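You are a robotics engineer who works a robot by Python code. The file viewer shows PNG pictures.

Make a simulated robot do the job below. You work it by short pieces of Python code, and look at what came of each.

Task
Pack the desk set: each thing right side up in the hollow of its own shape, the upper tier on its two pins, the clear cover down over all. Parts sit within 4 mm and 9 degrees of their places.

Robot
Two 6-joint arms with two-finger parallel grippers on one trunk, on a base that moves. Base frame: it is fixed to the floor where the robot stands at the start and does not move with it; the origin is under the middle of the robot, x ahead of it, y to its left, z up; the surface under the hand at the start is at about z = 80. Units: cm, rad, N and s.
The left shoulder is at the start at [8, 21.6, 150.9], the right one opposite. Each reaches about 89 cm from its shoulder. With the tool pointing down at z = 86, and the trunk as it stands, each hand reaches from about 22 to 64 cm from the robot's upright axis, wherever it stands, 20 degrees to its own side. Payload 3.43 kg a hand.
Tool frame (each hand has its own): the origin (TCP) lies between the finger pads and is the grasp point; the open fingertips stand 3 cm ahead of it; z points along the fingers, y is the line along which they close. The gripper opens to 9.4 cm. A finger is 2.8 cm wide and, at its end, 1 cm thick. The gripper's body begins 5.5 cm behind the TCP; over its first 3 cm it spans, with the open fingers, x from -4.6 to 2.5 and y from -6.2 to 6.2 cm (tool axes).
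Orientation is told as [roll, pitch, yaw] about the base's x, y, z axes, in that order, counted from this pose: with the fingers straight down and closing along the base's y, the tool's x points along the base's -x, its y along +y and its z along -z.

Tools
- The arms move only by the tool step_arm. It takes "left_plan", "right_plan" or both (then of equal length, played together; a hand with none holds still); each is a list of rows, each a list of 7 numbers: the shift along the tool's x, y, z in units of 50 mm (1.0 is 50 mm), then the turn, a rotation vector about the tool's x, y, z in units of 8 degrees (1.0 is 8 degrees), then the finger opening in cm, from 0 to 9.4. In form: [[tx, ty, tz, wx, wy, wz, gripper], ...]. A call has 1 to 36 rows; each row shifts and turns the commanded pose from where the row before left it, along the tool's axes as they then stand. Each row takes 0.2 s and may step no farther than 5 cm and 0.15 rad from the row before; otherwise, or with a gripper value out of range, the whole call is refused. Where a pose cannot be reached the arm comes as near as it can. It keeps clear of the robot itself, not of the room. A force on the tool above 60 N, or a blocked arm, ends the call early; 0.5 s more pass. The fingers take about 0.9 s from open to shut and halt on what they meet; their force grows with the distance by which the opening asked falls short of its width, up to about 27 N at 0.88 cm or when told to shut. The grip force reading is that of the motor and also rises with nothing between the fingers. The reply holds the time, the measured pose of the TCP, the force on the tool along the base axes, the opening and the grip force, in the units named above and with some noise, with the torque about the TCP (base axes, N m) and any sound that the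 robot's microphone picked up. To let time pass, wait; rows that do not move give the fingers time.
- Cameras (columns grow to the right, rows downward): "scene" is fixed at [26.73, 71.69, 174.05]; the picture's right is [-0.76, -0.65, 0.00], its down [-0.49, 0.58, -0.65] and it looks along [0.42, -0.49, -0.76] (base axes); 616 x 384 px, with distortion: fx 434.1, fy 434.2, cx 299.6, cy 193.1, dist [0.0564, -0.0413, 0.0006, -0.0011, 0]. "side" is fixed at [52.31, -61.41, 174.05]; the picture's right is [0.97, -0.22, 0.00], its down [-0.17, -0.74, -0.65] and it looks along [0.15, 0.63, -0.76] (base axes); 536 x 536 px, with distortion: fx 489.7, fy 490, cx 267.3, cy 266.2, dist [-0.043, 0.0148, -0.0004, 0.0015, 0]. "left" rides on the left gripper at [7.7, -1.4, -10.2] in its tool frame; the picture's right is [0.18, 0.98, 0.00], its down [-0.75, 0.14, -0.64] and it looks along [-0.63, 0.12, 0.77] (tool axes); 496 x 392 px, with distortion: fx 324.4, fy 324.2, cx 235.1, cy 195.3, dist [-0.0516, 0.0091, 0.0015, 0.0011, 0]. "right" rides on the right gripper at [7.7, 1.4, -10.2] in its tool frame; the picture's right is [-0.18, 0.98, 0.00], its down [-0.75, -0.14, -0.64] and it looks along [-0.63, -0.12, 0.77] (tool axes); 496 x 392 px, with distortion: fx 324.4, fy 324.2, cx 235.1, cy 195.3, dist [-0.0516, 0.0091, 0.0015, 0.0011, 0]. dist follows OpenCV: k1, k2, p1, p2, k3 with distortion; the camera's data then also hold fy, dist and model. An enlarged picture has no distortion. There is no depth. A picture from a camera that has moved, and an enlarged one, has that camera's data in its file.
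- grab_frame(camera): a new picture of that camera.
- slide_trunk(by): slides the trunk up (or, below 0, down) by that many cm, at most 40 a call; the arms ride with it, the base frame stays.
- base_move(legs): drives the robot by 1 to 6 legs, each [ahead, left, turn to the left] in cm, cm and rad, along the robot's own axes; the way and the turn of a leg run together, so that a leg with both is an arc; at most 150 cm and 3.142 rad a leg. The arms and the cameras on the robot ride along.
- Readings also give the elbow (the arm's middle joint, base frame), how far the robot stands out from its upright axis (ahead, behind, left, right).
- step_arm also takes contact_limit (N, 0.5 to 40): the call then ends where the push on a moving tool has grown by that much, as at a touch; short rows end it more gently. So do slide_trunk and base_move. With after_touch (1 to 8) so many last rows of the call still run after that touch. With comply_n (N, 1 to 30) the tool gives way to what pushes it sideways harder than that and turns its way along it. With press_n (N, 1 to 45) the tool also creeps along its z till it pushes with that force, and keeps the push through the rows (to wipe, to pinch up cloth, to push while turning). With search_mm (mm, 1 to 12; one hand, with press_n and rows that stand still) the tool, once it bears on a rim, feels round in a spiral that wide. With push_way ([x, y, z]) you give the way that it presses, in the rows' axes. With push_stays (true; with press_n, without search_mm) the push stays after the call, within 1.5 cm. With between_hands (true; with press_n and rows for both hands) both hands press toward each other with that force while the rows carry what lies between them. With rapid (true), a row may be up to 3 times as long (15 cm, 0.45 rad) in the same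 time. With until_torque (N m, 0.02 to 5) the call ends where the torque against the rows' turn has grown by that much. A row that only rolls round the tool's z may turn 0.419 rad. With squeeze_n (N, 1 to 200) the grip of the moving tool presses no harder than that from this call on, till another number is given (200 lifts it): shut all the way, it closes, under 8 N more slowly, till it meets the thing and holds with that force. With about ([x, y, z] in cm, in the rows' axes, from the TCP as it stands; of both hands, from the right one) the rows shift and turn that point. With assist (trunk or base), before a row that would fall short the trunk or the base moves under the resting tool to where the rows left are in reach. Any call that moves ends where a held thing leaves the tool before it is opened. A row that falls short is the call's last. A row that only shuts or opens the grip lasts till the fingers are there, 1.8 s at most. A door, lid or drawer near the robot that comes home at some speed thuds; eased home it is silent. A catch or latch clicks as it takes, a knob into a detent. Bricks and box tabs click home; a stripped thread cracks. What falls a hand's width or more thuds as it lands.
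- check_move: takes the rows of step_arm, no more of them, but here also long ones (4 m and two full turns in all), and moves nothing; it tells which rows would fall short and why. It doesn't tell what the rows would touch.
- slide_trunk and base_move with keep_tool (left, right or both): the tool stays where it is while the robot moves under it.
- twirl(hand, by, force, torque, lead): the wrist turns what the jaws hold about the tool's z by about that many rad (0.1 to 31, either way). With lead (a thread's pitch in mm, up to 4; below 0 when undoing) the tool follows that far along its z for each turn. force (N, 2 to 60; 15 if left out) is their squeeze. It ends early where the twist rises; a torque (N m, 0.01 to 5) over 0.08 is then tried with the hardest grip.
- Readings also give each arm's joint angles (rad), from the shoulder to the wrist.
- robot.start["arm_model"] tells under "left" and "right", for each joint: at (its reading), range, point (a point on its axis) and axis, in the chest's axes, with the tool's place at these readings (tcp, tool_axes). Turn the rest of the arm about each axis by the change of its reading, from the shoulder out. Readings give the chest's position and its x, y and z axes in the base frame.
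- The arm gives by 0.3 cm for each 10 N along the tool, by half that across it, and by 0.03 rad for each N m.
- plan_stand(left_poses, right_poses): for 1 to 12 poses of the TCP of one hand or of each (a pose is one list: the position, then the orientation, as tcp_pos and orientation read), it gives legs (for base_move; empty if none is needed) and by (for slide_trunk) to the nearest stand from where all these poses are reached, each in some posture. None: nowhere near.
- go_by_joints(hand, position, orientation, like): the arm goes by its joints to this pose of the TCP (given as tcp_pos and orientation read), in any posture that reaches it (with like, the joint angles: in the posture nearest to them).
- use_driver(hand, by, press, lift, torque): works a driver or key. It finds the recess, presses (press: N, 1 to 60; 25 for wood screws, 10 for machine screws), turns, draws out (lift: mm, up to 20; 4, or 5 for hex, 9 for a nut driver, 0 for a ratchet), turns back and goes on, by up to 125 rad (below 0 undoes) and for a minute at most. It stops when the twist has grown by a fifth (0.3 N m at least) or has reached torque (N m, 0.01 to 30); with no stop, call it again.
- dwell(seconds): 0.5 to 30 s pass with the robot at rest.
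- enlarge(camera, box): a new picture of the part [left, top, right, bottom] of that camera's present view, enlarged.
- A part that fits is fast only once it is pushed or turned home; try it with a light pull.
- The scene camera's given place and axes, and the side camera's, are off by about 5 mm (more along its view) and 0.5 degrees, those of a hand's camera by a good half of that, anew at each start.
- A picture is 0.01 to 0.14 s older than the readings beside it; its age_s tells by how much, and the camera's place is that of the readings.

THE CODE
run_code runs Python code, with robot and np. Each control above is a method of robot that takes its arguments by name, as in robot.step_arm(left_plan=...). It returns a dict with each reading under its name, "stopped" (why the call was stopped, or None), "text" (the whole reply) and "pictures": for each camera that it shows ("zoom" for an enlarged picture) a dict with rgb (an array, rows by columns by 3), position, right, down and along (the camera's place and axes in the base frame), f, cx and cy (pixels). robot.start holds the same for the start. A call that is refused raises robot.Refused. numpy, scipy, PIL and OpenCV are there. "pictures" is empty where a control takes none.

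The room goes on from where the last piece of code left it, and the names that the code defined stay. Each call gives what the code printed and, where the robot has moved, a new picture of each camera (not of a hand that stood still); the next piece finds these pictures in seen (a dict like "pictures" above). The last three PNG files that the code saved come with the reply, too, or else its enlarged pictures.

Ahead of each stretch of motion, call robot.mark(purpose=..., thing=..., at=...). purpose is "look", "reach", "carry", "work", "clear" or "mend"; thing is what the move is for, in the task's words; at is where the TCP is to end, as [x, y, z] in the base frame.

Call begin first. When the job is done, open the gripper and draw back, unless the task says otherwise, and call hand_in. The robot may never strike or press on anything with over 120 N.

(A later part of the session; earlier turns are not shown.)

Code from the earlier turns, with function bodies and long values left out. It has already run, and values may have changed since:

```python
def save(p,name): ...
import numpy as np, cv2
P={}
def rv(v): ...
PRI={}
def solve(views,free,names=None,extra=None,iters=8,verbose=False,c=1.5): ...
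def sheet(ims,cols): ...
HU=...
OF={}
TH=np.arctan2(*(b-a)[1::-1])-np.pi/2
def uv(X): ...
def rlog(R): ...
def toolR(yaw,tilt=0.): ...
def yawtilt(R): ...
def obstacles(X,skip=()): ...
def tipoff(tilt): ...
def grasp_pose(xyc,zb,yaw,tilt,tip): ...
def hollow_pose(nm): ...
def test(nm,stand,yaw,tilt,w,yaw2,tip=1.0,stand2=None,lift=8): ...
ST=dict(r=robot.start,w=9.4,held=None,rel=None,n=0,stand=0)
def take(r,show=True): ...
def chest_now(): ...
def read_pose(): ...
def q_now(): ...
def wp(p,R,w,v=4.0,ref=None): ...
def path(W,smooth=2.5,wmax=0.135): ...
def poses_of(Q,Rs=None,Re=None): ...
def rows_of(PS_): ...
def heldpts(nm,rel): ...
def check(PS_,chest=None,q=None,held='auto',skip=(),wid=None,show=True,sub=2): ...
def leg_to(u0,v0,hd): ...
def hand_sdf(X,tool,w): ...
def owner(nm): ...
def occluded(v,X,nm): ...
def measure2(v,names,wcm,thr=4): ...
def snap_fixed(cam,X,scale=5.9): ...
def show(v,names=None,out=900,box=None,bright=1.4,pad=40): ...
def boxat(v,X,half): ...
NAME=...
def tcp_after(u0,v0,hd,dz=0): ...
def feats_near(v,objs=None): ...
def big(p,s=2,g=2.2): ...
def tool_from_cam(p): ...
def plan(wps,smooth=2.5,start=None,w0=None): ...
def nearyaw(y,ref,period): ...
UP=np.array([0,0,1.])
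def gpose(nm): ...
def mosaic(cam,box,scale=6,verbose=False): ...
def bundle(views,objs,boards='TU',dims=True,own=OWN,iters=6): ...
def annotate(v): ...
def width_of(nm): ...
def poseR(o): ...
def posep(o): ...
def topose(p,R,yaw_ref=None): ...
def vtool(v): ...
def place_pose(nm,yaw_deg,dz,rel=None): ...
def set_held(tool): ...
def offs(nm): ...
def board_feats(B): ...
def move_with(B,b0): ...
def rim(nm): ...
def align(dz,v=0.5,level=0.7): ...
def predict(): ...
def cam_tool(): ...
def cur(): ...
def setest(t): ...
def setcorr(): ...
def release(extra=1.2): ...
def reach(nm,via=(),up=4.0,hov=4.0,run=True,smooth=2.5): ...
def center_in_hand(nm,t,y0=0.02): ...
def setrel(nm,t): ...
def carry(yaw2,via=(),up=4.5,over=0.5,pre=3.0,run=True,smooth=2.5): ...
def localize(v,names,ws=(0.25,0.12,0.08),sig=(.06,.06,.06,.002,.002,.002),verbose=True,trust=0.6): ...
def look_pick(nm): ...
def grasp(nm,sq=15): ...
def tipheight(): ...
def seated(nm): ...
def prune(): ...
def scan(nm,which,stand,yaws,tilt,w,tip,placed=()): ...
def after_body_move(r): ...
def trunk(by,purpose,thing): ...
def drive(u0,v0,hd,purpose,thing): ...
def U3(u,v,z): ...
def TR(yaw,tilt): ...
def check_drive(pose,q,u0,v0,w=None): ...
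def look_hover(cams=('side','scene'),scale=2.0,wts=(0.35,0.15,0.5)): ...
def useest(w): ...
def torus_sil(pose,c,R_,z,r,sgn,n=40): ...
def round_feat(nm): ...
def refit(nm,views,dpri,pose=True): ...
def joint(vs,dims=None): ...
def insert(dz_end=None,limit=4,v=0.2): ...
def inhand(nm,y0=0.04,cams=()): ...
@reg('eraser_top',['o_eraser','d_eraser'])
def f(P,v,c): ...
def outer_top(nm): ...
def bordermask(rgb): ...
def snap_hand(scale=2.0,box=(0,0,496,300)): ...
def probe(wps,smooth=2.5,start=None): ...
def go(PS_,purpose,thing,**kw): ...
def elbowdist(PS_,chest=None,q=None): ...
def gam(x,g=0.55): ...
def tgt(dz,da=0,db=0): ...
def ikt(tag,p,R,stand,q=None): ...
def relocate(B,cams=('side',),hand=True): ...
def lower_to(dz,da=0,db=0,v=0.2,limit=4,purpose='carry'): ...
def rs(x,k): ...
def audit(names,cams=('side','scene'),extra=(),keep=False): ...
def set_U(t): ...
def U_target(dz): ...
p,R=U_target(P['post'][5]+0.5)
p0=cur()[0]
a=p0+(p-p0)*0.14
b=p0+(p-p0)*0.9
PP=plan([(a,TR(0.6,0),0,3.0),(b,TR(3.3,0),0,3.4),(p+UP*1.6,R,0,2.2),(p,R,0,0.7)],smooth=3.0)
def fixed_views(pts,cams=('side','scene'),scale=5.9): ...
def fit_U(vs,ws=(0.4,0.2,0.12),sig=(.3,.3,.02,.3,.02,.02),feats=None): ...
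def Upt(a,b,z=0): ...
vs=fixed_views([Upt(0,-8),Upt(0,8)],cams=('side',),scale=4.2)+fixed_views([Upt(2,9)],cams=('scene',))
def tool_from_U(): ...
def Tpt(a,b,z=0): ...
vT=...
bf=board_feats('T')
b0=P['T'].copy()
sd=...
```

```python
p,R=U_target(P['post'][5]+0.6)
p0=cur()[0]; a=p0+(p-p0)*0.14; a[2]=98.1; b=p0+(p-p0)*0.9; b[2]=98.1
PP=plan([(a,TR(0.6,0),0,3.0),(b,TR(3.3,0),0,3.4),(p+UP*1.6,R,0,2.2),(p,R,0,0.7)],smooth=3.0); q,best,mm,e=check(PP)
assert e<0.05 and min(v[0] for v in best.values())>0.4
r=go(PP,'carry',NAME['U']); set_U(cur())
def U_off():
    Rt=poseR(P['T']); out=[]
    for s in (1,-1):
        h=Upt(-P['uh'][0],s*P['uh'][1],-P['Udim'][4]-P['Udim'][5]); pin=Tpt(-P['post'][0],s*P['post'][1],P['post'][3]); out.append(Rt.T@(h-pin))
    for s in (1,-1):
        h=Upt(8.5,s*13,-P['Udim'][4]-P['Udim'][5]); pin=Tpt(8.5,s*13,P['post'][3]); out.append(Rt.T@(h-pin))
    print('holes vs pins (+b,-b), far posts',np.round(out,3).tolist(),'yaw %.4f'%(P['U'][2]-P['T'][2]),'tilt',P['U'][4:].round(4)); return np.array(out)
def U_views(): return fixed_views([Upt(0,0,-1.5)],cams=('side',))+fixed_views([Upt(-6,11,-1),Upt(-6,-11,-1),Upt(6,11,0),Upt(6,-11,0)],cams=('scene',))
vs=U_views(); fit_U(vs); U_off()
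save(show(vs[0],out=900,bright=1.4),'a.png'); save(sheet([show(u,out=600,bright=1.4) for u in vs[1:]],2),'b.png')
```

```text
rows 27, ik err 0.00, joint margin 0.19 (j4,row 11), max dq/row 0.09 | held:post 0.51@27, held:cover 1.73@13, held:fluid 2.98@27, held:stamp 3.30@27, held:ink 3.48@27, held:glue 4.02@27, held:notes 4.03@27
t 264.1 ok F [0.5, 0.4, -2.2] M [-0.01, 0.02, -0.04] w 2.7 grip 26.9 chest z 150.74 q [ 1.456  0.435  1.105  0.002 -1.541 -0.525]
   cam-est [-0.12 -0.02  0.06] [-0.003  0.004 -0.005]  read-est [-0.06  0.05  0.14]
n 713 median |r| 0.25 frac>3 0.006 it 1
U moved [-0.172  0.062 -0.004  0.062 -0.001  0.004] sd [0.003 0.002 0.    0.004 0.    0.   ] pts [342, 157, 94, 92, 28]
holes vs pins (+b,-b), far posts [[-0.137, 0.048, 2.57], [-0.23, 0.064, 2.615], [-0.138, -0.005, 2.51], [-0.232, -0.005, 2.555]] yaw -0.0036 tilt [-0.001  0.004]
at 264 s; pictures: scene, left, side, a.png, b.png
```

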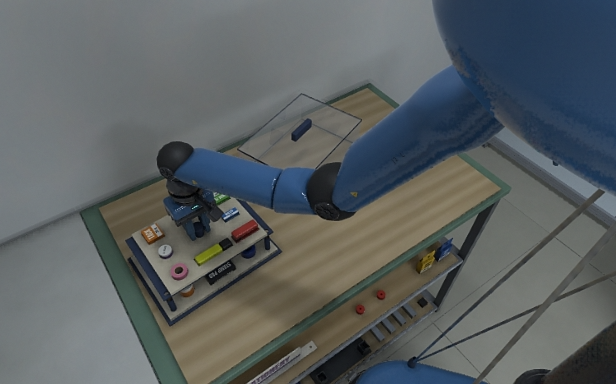

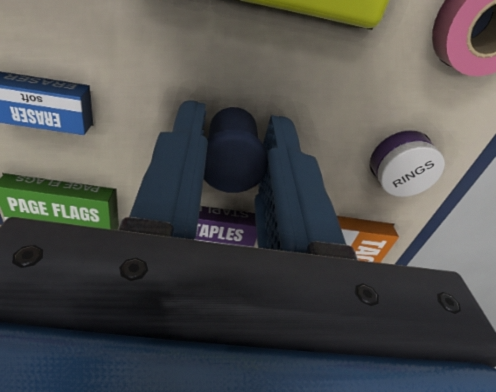

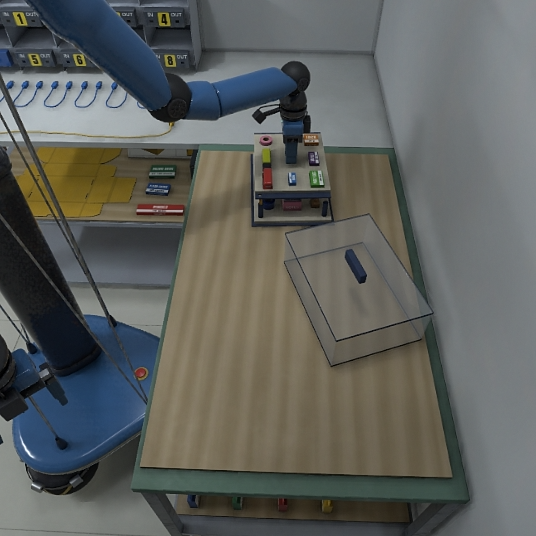

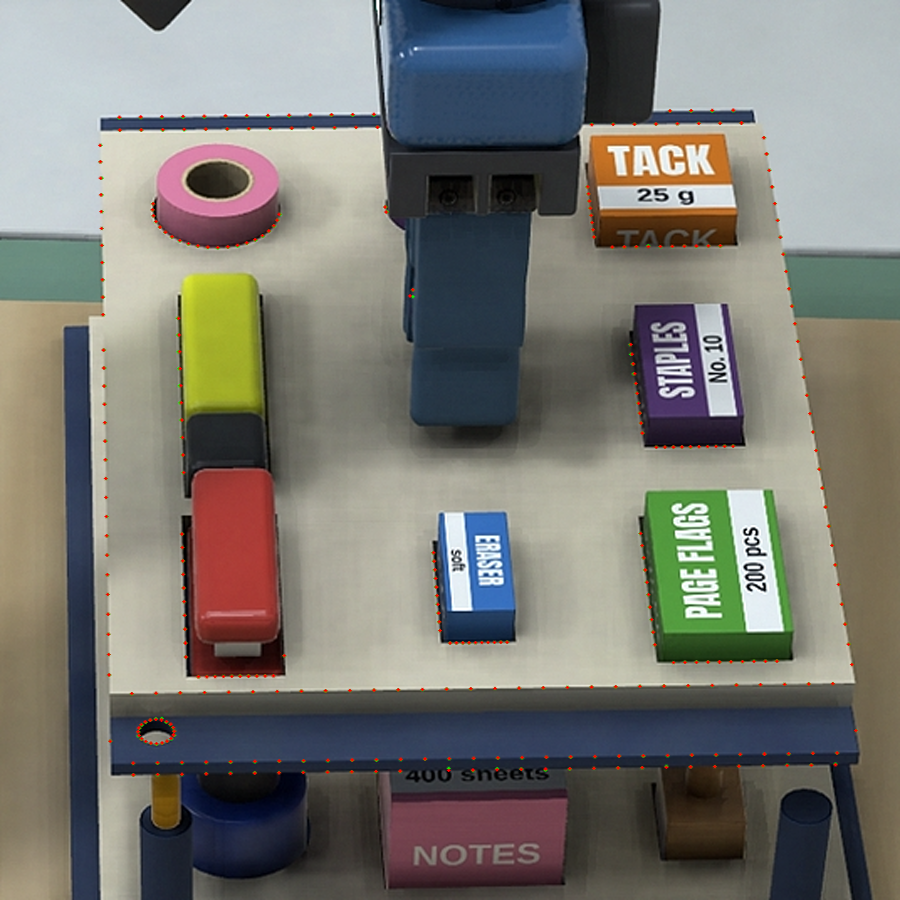

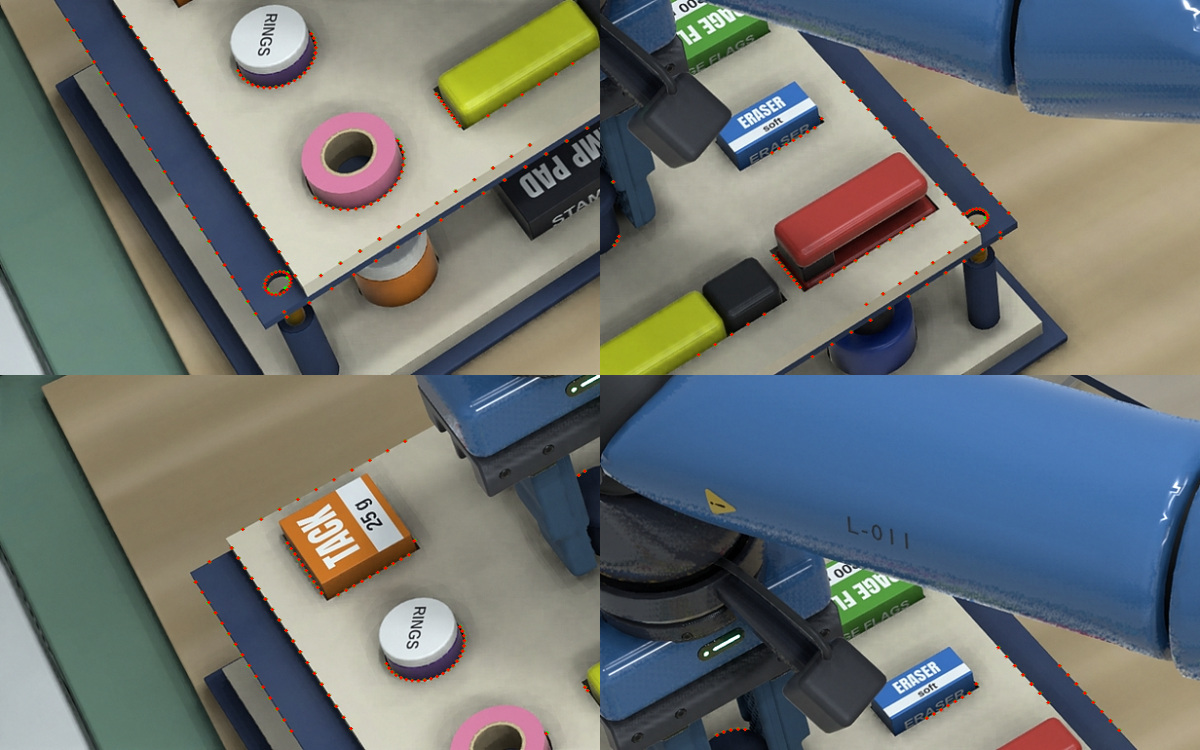

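```python
setest(tool_from_U()); t=cur()
def U_tgt(dz,tiltgain=0.5):
    t=cur(); p,R=U_target(dz); e=rlog(R@t[1].T); e[:2]*=tiltgain; R2=rv(e)@t[1]; return p+(R-R2)@ST['rel'][0],R2
PP=plan([(*U_tgt(2.25),0,0.25),(*U_tgt(1.82),0,0.22)],smooth=0.6,start=t); print(np.array(rows_of(PP)).round(3))
r=go(PP,'carry',NAME['U'],contact_limit=3); set_U(cur())
vs=U_views(); fit_U(vs); D=U_off()
def pin_sheet(vs): save(sheet([show(u,out=450,box=boxat(u,Tpt(-8.5,b,6.0),3),bright=1.5) for u,b in ((vs[0],-13),(vs[1],13),(vs[2],-13))],3),'a.png')
pin_sheet(vs)
```

```text
[[-0.017 -0.003  0.03  -0.003 -0.006 -0.013  0.   ]
 [-0.018 -0.003  0.044 -0.003 -0.006 -0.013  0.   ]
 [-0.     0.     0.044 -0.001 -0.    -0.     0.   ]
 [ 0.     0.     0.031  0.     0.     0.     0.   ]]
t 265.3 ok F [-0.6, 0.4, -2.7] M [0.03, -0.01, 0.0] w 2.7 grip 27.1 chest z 150.74 q [ 1.452  0.447  1.061  0.002 -1.51  -0.515]
   cam-est [ 0.18 -0.08 -0.07] [-0.002  0.002  0.003]  read-est [ 0.15  0.14 -0.06]
n 718 median |r| 0.25 frac>3 0.006 it 1
U moved [ 0.01   0.02   0.005 -0.041 -0.     0.003] sd [0.003 0.002 0.    0.004 0.    0.   ] pts [338, 156, 94, 97, 33]
holes vs pins (+b,-b), far posts [[-0.064, -0.032, 1.795], [0.069, -0.016, 1.837], [-0.066, 0.063, 1.72], [0.067, 0.063, 1.763]] yaw 0.0051 tilt [-0.001  0.005]
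at 265 s; pictures: scene, left, side, a.png
```

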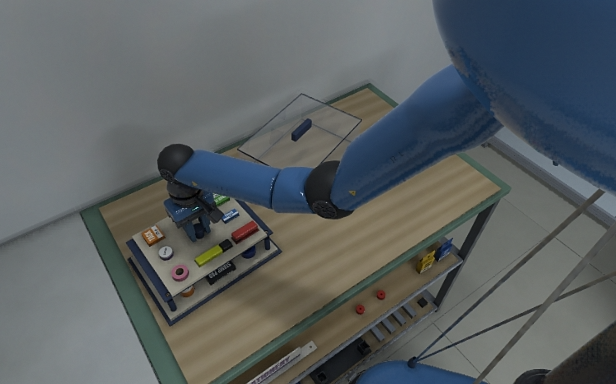

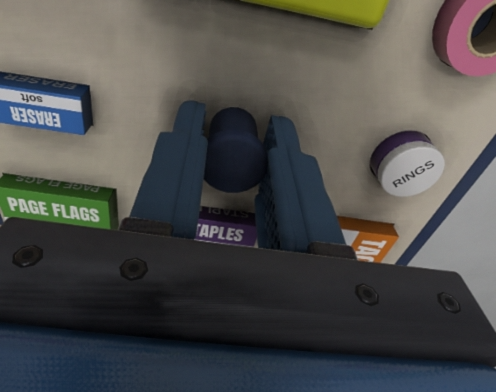

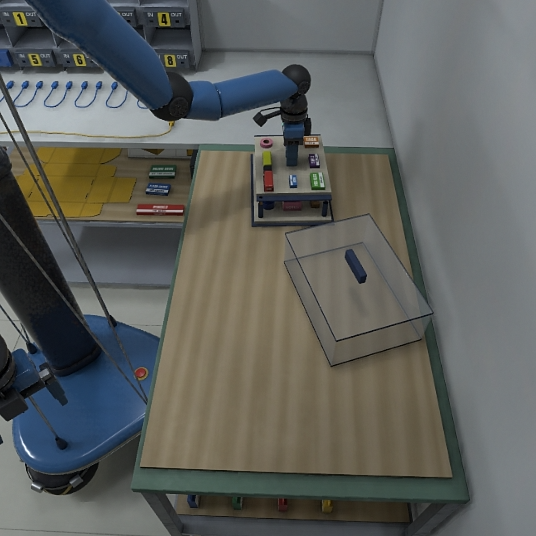

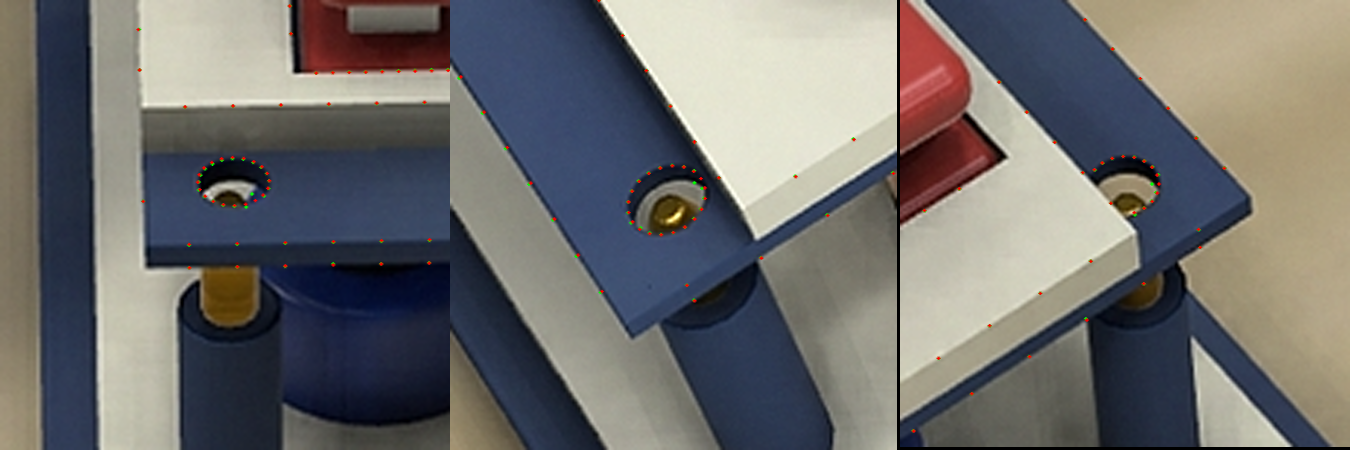

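```python
setest(tool_from_U()); t=cur()
PP=plan([(t[0]-UP*1.86,t[1],0,0.25)],smooth=0.6,start=t)
r=go(PP,'carry',NAME['U'],contact_limit=5); set_U(cur())
vs=U_views(); fit_U(vs,ws=(0.6,0.3,0.12),sig=(.3,.3,.02,1,.02,.02)); D=U_off(); pin_sheet(vs)
```

```text
t 267.5 ok F [0.3, -0.6, -1.6] M [0.16, 0.0, -0.04] w 2.7 grip 27.2 chest z 150.74 q [ 1.45   0.461  0.983  0.    -1.443 -0.513]
   cam-est [-0.01 -0.06  0.11] [ 0.001 -0.001 -0.001]  read-est [ 0.15 -0.08  0.1 ]
n 671 median |r| 0.27 frac>3 0.004 it 1
U moved [ 0.015 -0.061 -0.001  0.123  0.    -0.002] sd [0.003 0.002 0.    0.004 0.    0.001] pts [307, 136, 89, 100, 39]
holes vs pins (+b,-b), far posts [[-0.024, -0.08, 0.051], [0.085, -0.064, 0.074], [-0.025, -0.001, 0.009], [0.083, -0.001, 0.032]] yaw 0.0042 tilt [-0.     0.003]
at 267 s; pictures: scene, left, side, a.png
```

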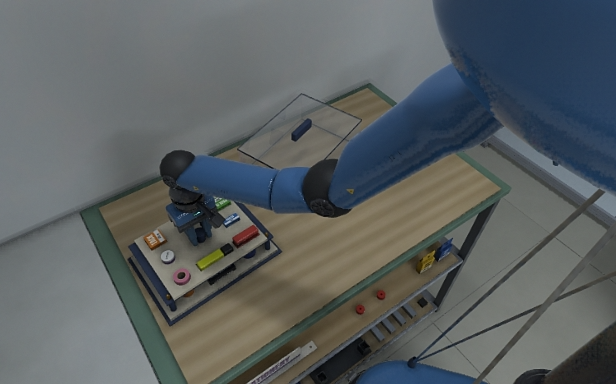

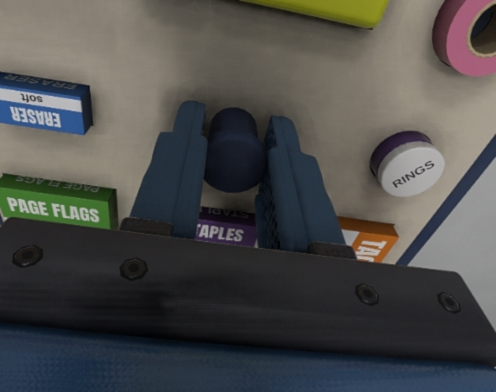

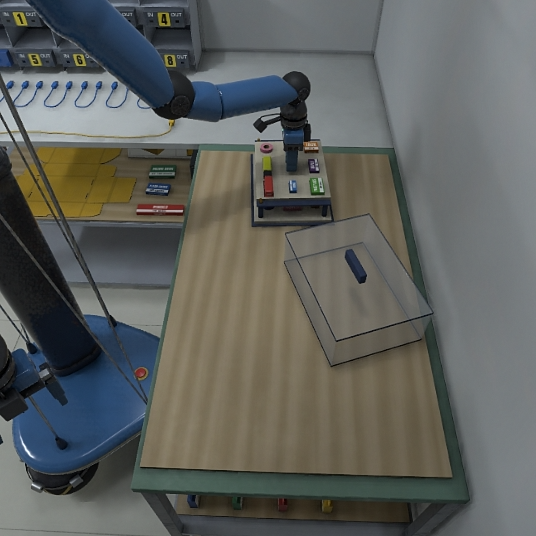

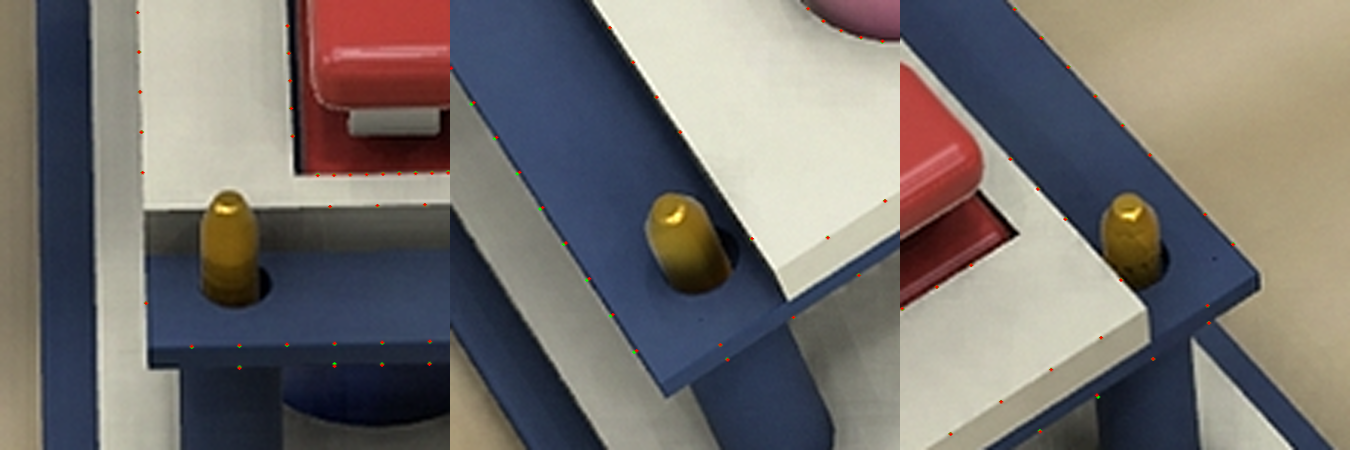

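```python
print(OF['cover'],P['o_cover'],P['d_cover'])
def Cpt(a,b,z=0): return posep(P['o_cover'])+poseR(P['o_cover'])@np.array([a,b,z])
vC=fixed_views([Cpt(a,b,5) for a in (-10,10) for b in (-7,7)],cams=('side',),scale=5.0)+fixed_views([Cpt(-9,0,5),Cpt(9,0,5)],cams=('scene',),scale=4)
for u in vC: measure2(u,OF['cover'],0.2)
save(sheet([show(u,out=600,bright=1.4) for u in vC],3),'a.png'); print([sum(len(u['meas'][f][0]) for f in OF['cover']) for u in vC])
try: print(heldpts('cover',(np.zeros(3),np.eye(3))).shape)
except Exception as e: print('heldpts',e)
print(list(obstacles(np.array([[80,40,90.]])).keys()))
```

```text
['cover_top', 'cover_bot', 'cover_h'] [86.074  0.439  1.657 80.909  0.     0.   ] [30.643 21.623 10.716  7.969  1.577  2.671  0.264]
[80, 67, 85, 80, 88, 58]
(3192, 3)
['table', 'wall', 'T', 'U', 'post', 'knob', 'clips', 'pad', 'notes', 'flags', 'eraser', 'tack', 'staples', 'rings', 'pins', 'glue', 'ptape', 'ytape', 'fluid', 'ink', 'stamp', 'hl', 'stapler', 'cover', 'handle']
at 267 s; pictures: a.png
```

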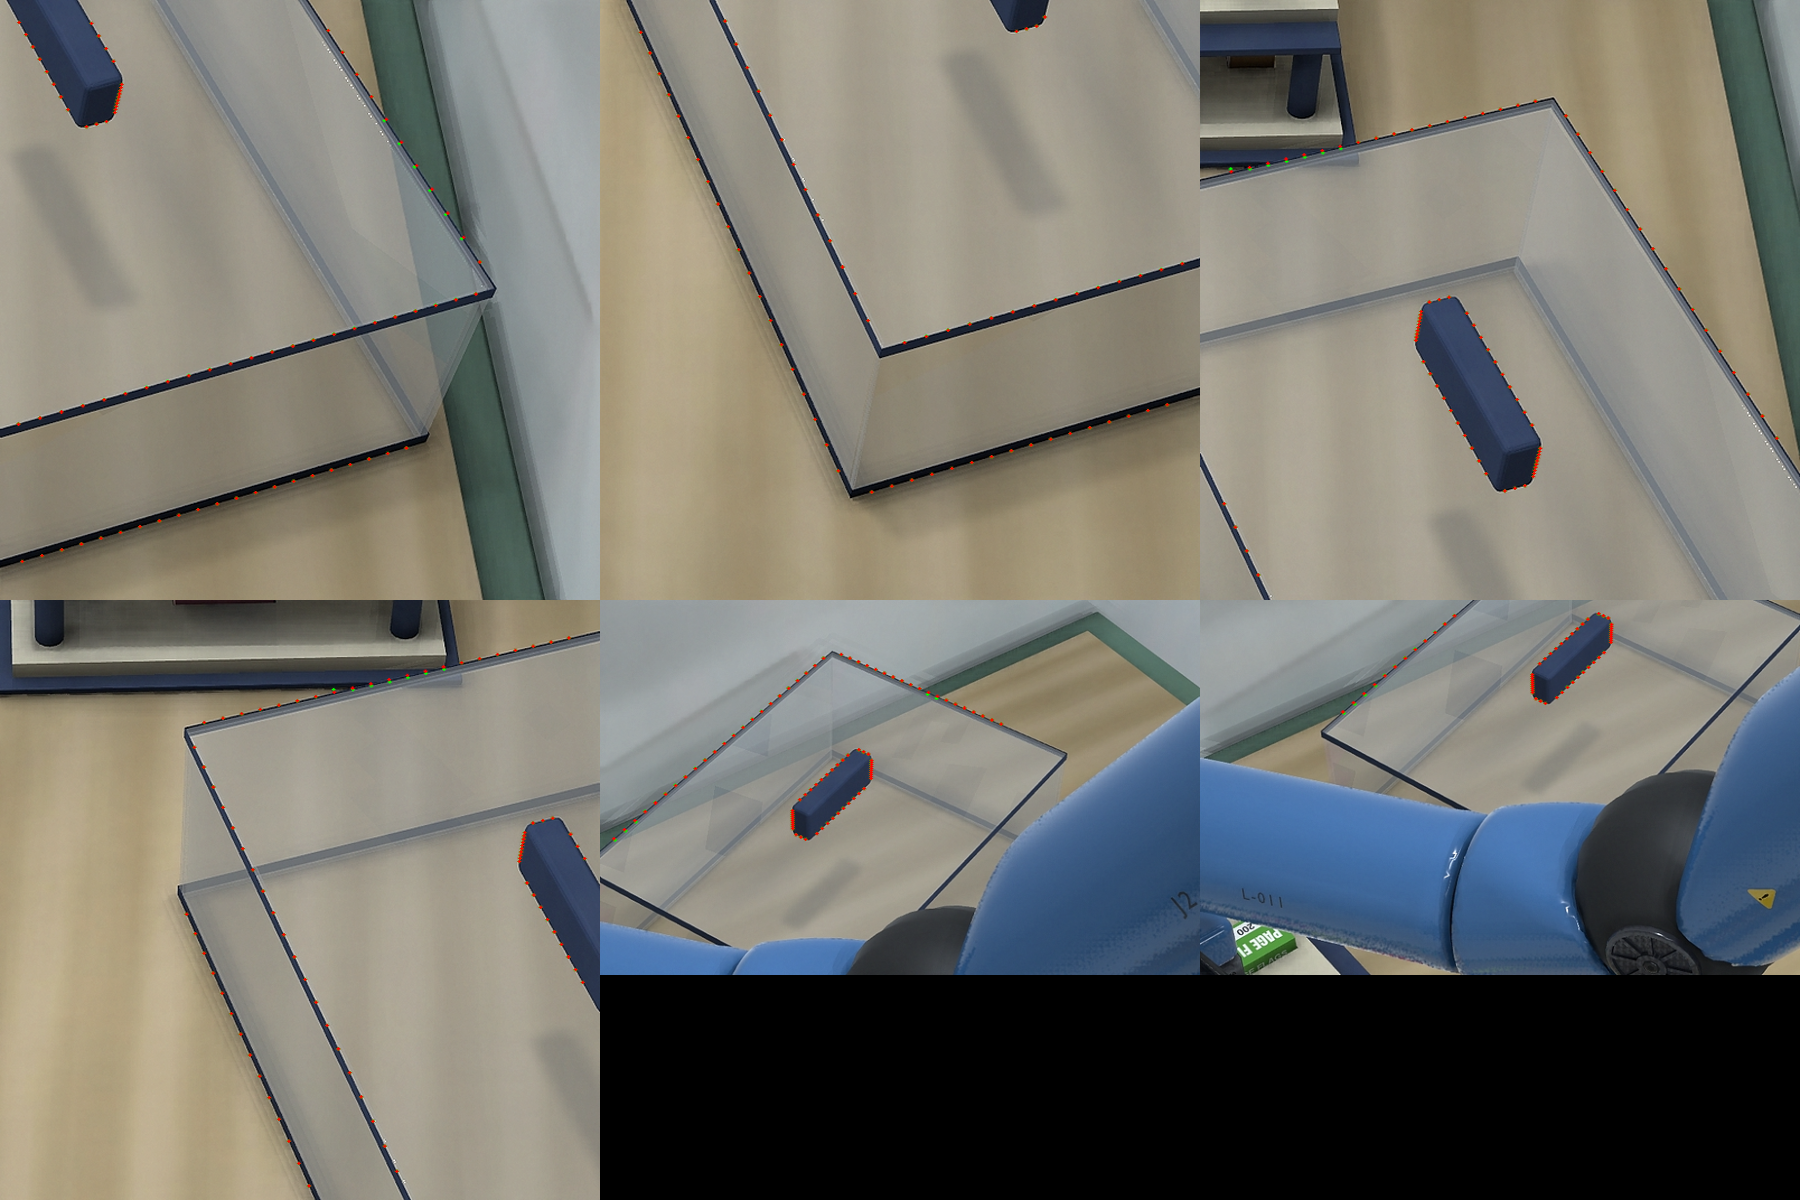

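```python
c0=P['o_cover'].copy(); sd=solve(vC,{'o_cover':[0,1,2]},names=OF['cover'],verbose=True); print(P['o_cover']-c0)
setest(tool_from_U()); t=cur(); t2=(t[0]-UP*0.1,t[1])
r=go([(*t,0),(*t2,0),(*t2,0),(*t2,4.2)],'clear',NAME['U']); ST['held']=None; ST['rel']=None
vs=U_views(); fit_U(vs,ws=(0.2,0.12)); D=U_off(); pin_sheet(vs)
p0,Rs=cur(); H=P['d_cover'][2]; pc=Cpt(0,0,H+0.4+3.0); Rc=toolR(nearyaw(P['o_cover'][2],TH+np.radians(-70),np.pi),0)
a=p0+UP*4.3; b=p0+(pc-p0)*0.45; b[2]=99.0
PP=plan([(a,Rs,4.2,2.4),(b,TR(-30,0),4.0,4.2),(pc+UP*3.9,Rc,3.8,4.0),(pc,Rc,3.8,1.5)],2.2); q,best,mm,e=check(PP); print(elbowdist(PP)); print(robot.check_move(left_plan=rows_of(PP))['text'][:300])
print(np.array([np.r_[uv(x[0]),x[0][2]] for x in PP]).round(1).T)
```

```text
n 458 median |r| 0.24 frac>3 0.044 it 2
[-0.001  0.006  0.     0.     0.     0.   ]
t 268.9 ok F [0.3, 0.4, -0.2] M [0.0, 0.01, -0.03] w 4.18 grip 0.0 chest z 150.74 q [ 1.452  0.459  0.981  0.    -1.442 -0.515]
   cam-est [-0.04 -0.02  0.01] [-0.001  0.    -0.001]  read-est [ 0.06  0.03 -0.03]
n 675 median |r| 0.25 frac>3 0.004 it 1
U moved [ 0.008  0.003 -0.    -0.043  0.001 -0.003] sd [0.003 0.002 0.    0.004 0.    0.001] pts [308, 136, 88, 105, 38]
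holes vs pins (+b,-b), far posts [[-0.008, -0.071, 0.002], [0.091, -0.055, -0.013], [-0.01, 0.002, 0.011], [0.089, 0.002, -0.005]] yaw 0.0038 tilt [ 0.001 -0.001]
rows 17, ik err 0.00, joint margin 0.31 (j4,row 8), max dq/row 0.14 | fing:cover 0.40@17, fing:knob 0.48@3, fing:U 0.68@1, fing:handle 1.11@15, fing:fluid 2.60@1, fing:eraser 3.07@1, fing:rings 3.66@1
[42.  41.6 41.1 40.6 40.2 40.1 40.3 40.7 41.4 42.3 43.5 44.9 46.4 47.3 47.9 48.4 48.6]
every row is in reach
[[69.2 69.2 69.2 69.6 70.7 72.1 73.4 74.8 76.2 77.5 78.8 80.1 81.5 82.6 83.1 83.1 83.1 83.1]
 [61.3 61.3 61.3 60.3 57.2 53.3 49.5 45.6 41.8 38.1 34.4 30.7 27.  23.7 22.4 22.3 22.3 22.3]
 [91.6 92.  93.7 95.6 96.6 97.3 98.  98.6 99.  99.  99.  99.  98.9 98.7 97.8 96.3 95.3 95. ]]
at 269 s; pictures: scene, left, side, a.png
```

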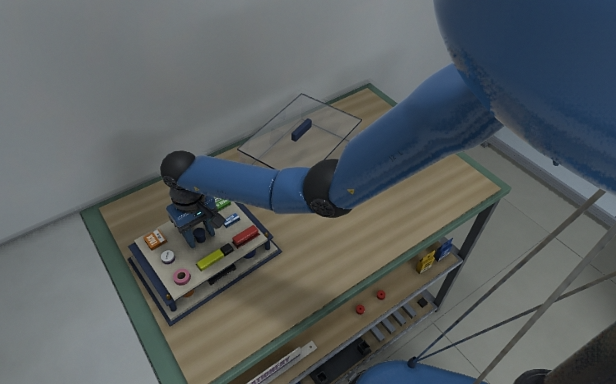

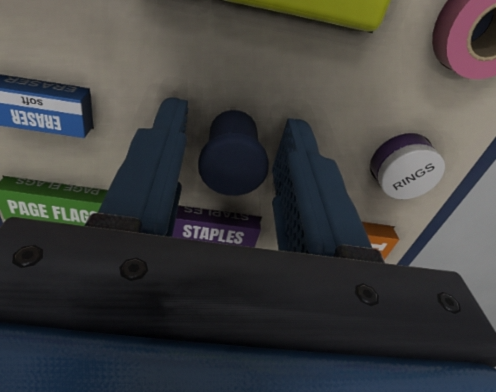

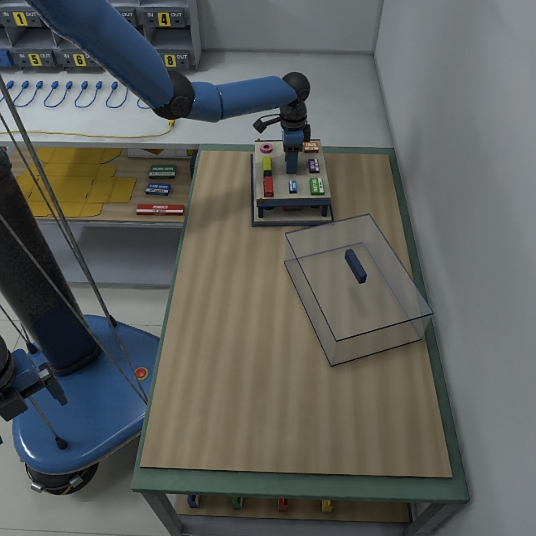

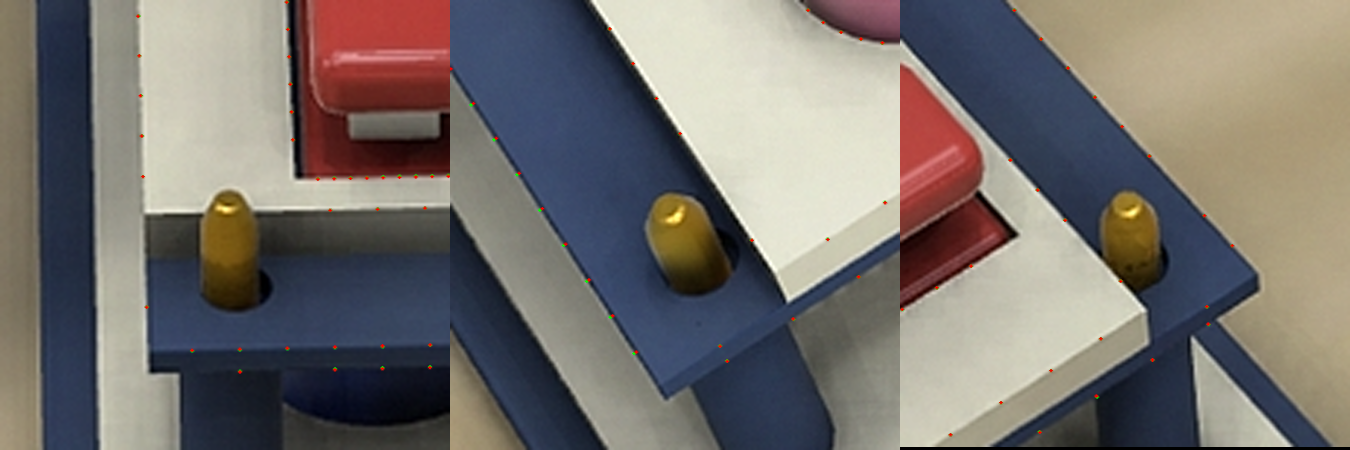

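```python
a=p0+UP*5.2
PP=plan([(a,Rs,4.2,2.4),(b,TR(-30,0),4.0,4.2),(pc+UP*3.9,Rc,3.8,4.0),(pc+UP*0.05,Rc,3.8,1.5)],2.2); q,best,mm,e=check(PP)
r=go(PP,'reach',NAME['cover'])
v=snap_hand(); localize(v,OF['cover'],ws=(0.3,0.15,0.08),sig=(.08,.08,.08,.002,.002,.002),trust=0.5); t=vtool(v); print('vis-est',t[0]-cur()[0],rlog(t[1]@cur()[1].T),'own',P[v['own']]); setest(t)
print('cover in tool',t[1].T@(posep(P['o_cover'])-t[0]),nearyaw(P['o_cover'][2]-yawtilt(t[1])[0],0,np.pi)); save(show(v,out=900,bright=1.6),'b.png')
ims=audit(HU); save(sheet(ims,6),'a.png')
```

```text
rows 18, ik err 0.00, joint margin 0.30 (j4,row 8), max dq/row 0.13 | fing:cover 0.45@18, fing:knob 0.65@3, fing:U 0.66@1, fing:handle 1.11@16, fing:fluid 2.59@1, fing:eraser 3.07@1, fing:rings 3.65@1
t 273.0 ok F [0.4, 0.3, 0.8] M [0.0, 0.01, -0.01] w 3.85 grip 0.2 chest z 150.74 q [ 0.67   0.744  0.593 -0.005 -1.333 -1.021]
   cam-est [ 0.07 -0.05 -0.09] [ 0.004 -0.002  0.003]  read-est [ 0.24  0.   -0.03]
n 58 median |r| 0.15 frac>3 0.0 it 1
vis-est [0.054 0.098 0.043] [ 0.004 -0.002  0.003] own [ 0.027 -0.029 -0.195  0.    -0.    -0.   ]
cover in tool [-0.142 -0.099 14.209] -0.003129803129808373
tack     off [-0.24  0.06  0.3 ] yaw 0.018 tilt [ 0.005 -0.009] pts [0, 48]
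staples  off [ 0.09 -0.2  -0.38] yaw -0.032 tilt [0.069 0.035] pts [0, 45]
flags    off [-0.18 -0.13 -0.09] yaw -0.037 tilt [0.093 0.037] pts [0, 24]
eraser   off [ 0.08  0.04 -0.  ] yaw 0.003 tilt [-0.025 -0.008] pts [6, 26]
hl       off [-0.03 -0.02  0.02] yaw -0.001 tilt [ 0.001 -0.001] pts [0, 28]
stapler  off [ 0.06 -0.09  0.02] yaw -0.014 tilt [-0.007  0.016] pts [22, 22]
ptape    off [ 0.2  -0.03 -0.24] yaw 0.000 tilt [-0.002  0.   ] pts [0, 86]
rings    off [ 0.25 -0.04 -0.39] yaw 0.000 tilt [ 0.011 -0.002] pts [0, 46]
at 273 s; pictures: scene, left, side, b.png, a.png
```

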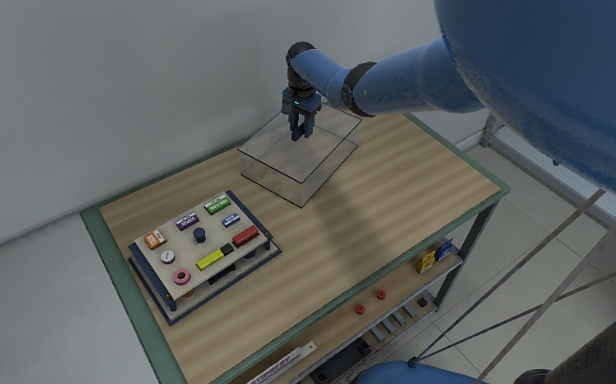

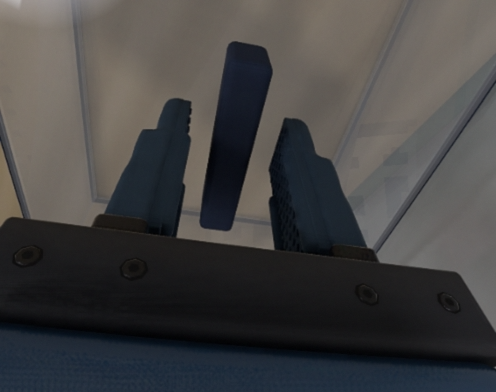

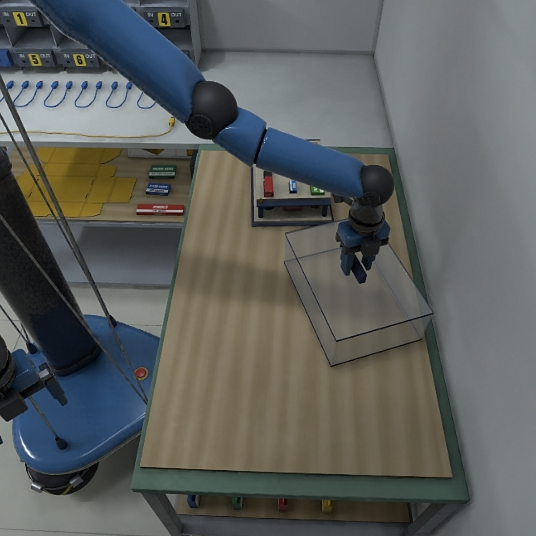

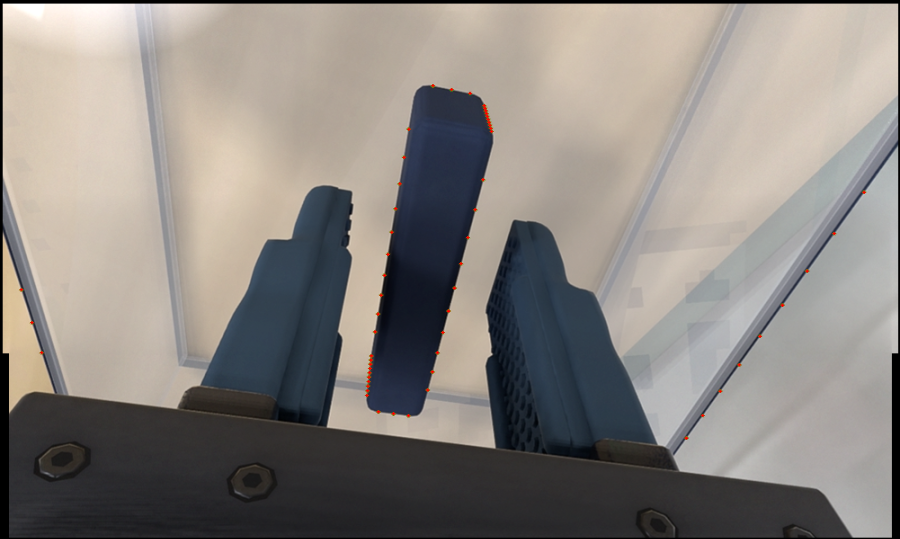

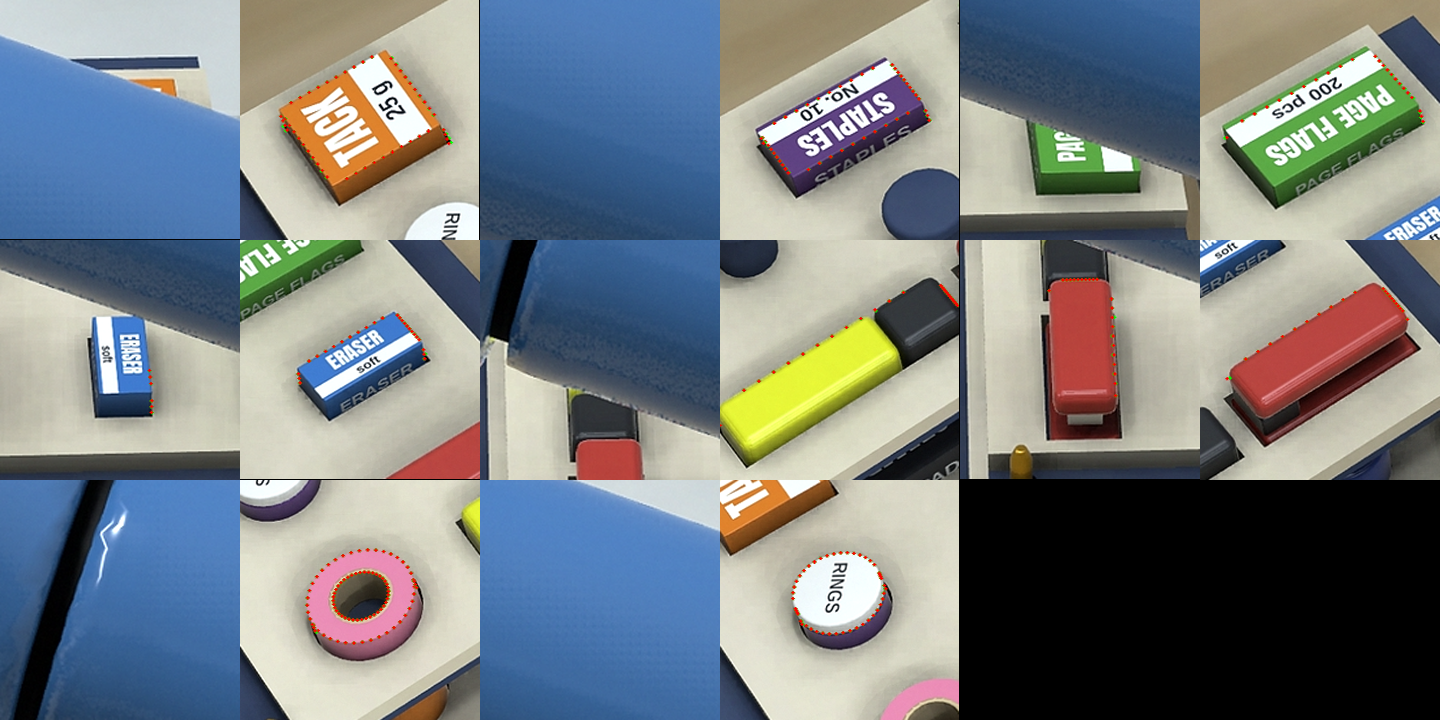

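```python
ims=audit(HU,cams=('scene',),extra=[vs[0]])
t=cur(); t1=(t[0]+t[1]@np.array([-0.1,-0.13,0.05]),t[1])
r=go([(*t,3.8),(*t1,3.8),(*t1,0.0)],'reach',NAME['cover'],squeeze_n=200)
assert 1.3<r['left_width']<1.8
def set_C(t): rel=ST['rel']; P['o_cover'][:]=topose(t[0]+t[1]@rel[0],t[1]@rel[1])
def setrel_C(t): o=P['o_cover']; ST['held']='cover'; ST['rel']=(t[1].T@(posep(o)-t[0]),t[1].T@poseR(o)); print('rel',ST['rel'][0],rlog(ST['rel'][1]@np.diag([-1,1,-1.]).T))
def tool_from_C(): rel=ST['rel']; R=poseR(P['o_cover'])@rel[1].T; return posep(P['o_cover'])-R@rel[0],R
def C_views(): return fixed_views([Cpt(a,b,5) for a in (-10,10) for b in (-7,7)],cams=('side',),scale=5.0)+fixed_views([Cpt(a,b,5) for a in (-10,10) for b in (-6,6)],cams=('scene',),scale=4.5)
def fit_C(vs,ws=(0.4,0.2,0.12),sig=(.3,.3,.02,.3,.02,.02),free=None,feats=None):
    k='o_cover'; b0=P[k].copy(); PRI[k]=(b0.copy(),np.array(sig)); ff=feats or OF['cover']
    for w in ws:
        for u in vs: measure2(u,ff,w)
        sd=solve(vs,{k:free},names=ff,verbose=w==ws[-1])
    PRI.pop(k); print('cover moved',(P[k]-b0).round(3),'sd',sd[k],'pts',[sum(len(u['meas'][f][0]) for f in ff) for u in vs])
vC=C_views(); fit_C(vC,ws=(0.2,0.12),free=[0,1,2]); t=cur(); setrel_C(t)
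PP=[(*t,0)]+plan([(t[0]+UP*1.2,t[1],0,0.45)],smooth=1.5,start=t,w0=0)[1:]; PP+=[PP[-1]]*2
r=go(PP,'carry',NAME['cover']); print(r.get('left_mean force')); set_C(cur()); vC=C_views(); fit_C(vC)
save(sheet([show(u,out=450,bright=1.4) for u in vC],4),'a.png')
```

```text
tack     off [ 0.02 -0.09  0.1 ] yaw 0.014 tilt [-0.013  0.064] pts [47, 44]
staples  off [ 0.01 -0.04  0.02] yaw 0.004 tilt [-0.006 -0.002] pts [45, 46]
flags    off [ 0.03 -0.06 -0.08] yaw 0.009 tilt [ 0.019 -0.042] pts [25, 26]
eraser   off [ 0.05  0.05 -0.  ] yaw 0.006 tilt [ 0.002 -0.016] pts [26, 26]
hl       off [-0.01 -0.03 -0.02] yaw 0.004 tilt [ 0.005 -0.008] pts [28, 26]
stapler  off [ 0.06 -0.05 -0.06] yaw 0.019 tilt [ 0.028 -0.038] pts [22, 22]
ptape    off [ 0.05 -0.01  0.  ] yaw 0.000 tilt [-0.002  0.004] pts [88, 88]
rings    off [ 0.25 -0.04 -0.39] yaw 0.000 tilt [ 0.011 -0.002] pts [46, 0]
t 274.0 ok F [0.4, 0.0, -1.3] M [-0.01, 0.0, -0.02] w 1.56 grip 27.3 chest z 150.74 q [ 0.668  0.74   0.597 -0.005 -1.335 -1.019]
   cam-est [ 0.06 -0.09 -0.12] [ 0.     0.    -0.003]  read-est [ 0.18  0.08 -0.06]
n 569 median |r| 0.2 frac>3 0.046 it 1
cover moved [-0.003 -0.003  0.     0.     0.     0.   ] sd [0.003 0.003 0.   ] pts [73, 71, 41, 51, 63, 58, 96, 116]
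rel [-0.045  0.027 14.159] [ 0.005  0.004 -3.139]
t 275.6 ok F [-0.1, -0.2, -3.2] M [-0.01, 0.02, -0.02] w 1.56 grip 27.4 chest z 150.74 q [ 0.667  0.714  0.686 -0.005 -1.398 -1.018]
   cam-est [-0.08 -0.1  -0.04] [-0.    -0.001  0.   ]  read-est [ 0.09 -0.15 -0.12]
[0.06, -0.08, -2.04]
n 555 median |r| 0.14 frac>3 0.032 it 2
cover moved [-0.    -0.016  0.001 -0.042 -0.    -0.   ] sd [0.006 0.008 0.    0.006 0.001 0.001] pts [73, 69, 40, 50, 58, 55, 94, 116]
at 276 s; pictures: scene, left, side, a.png
```

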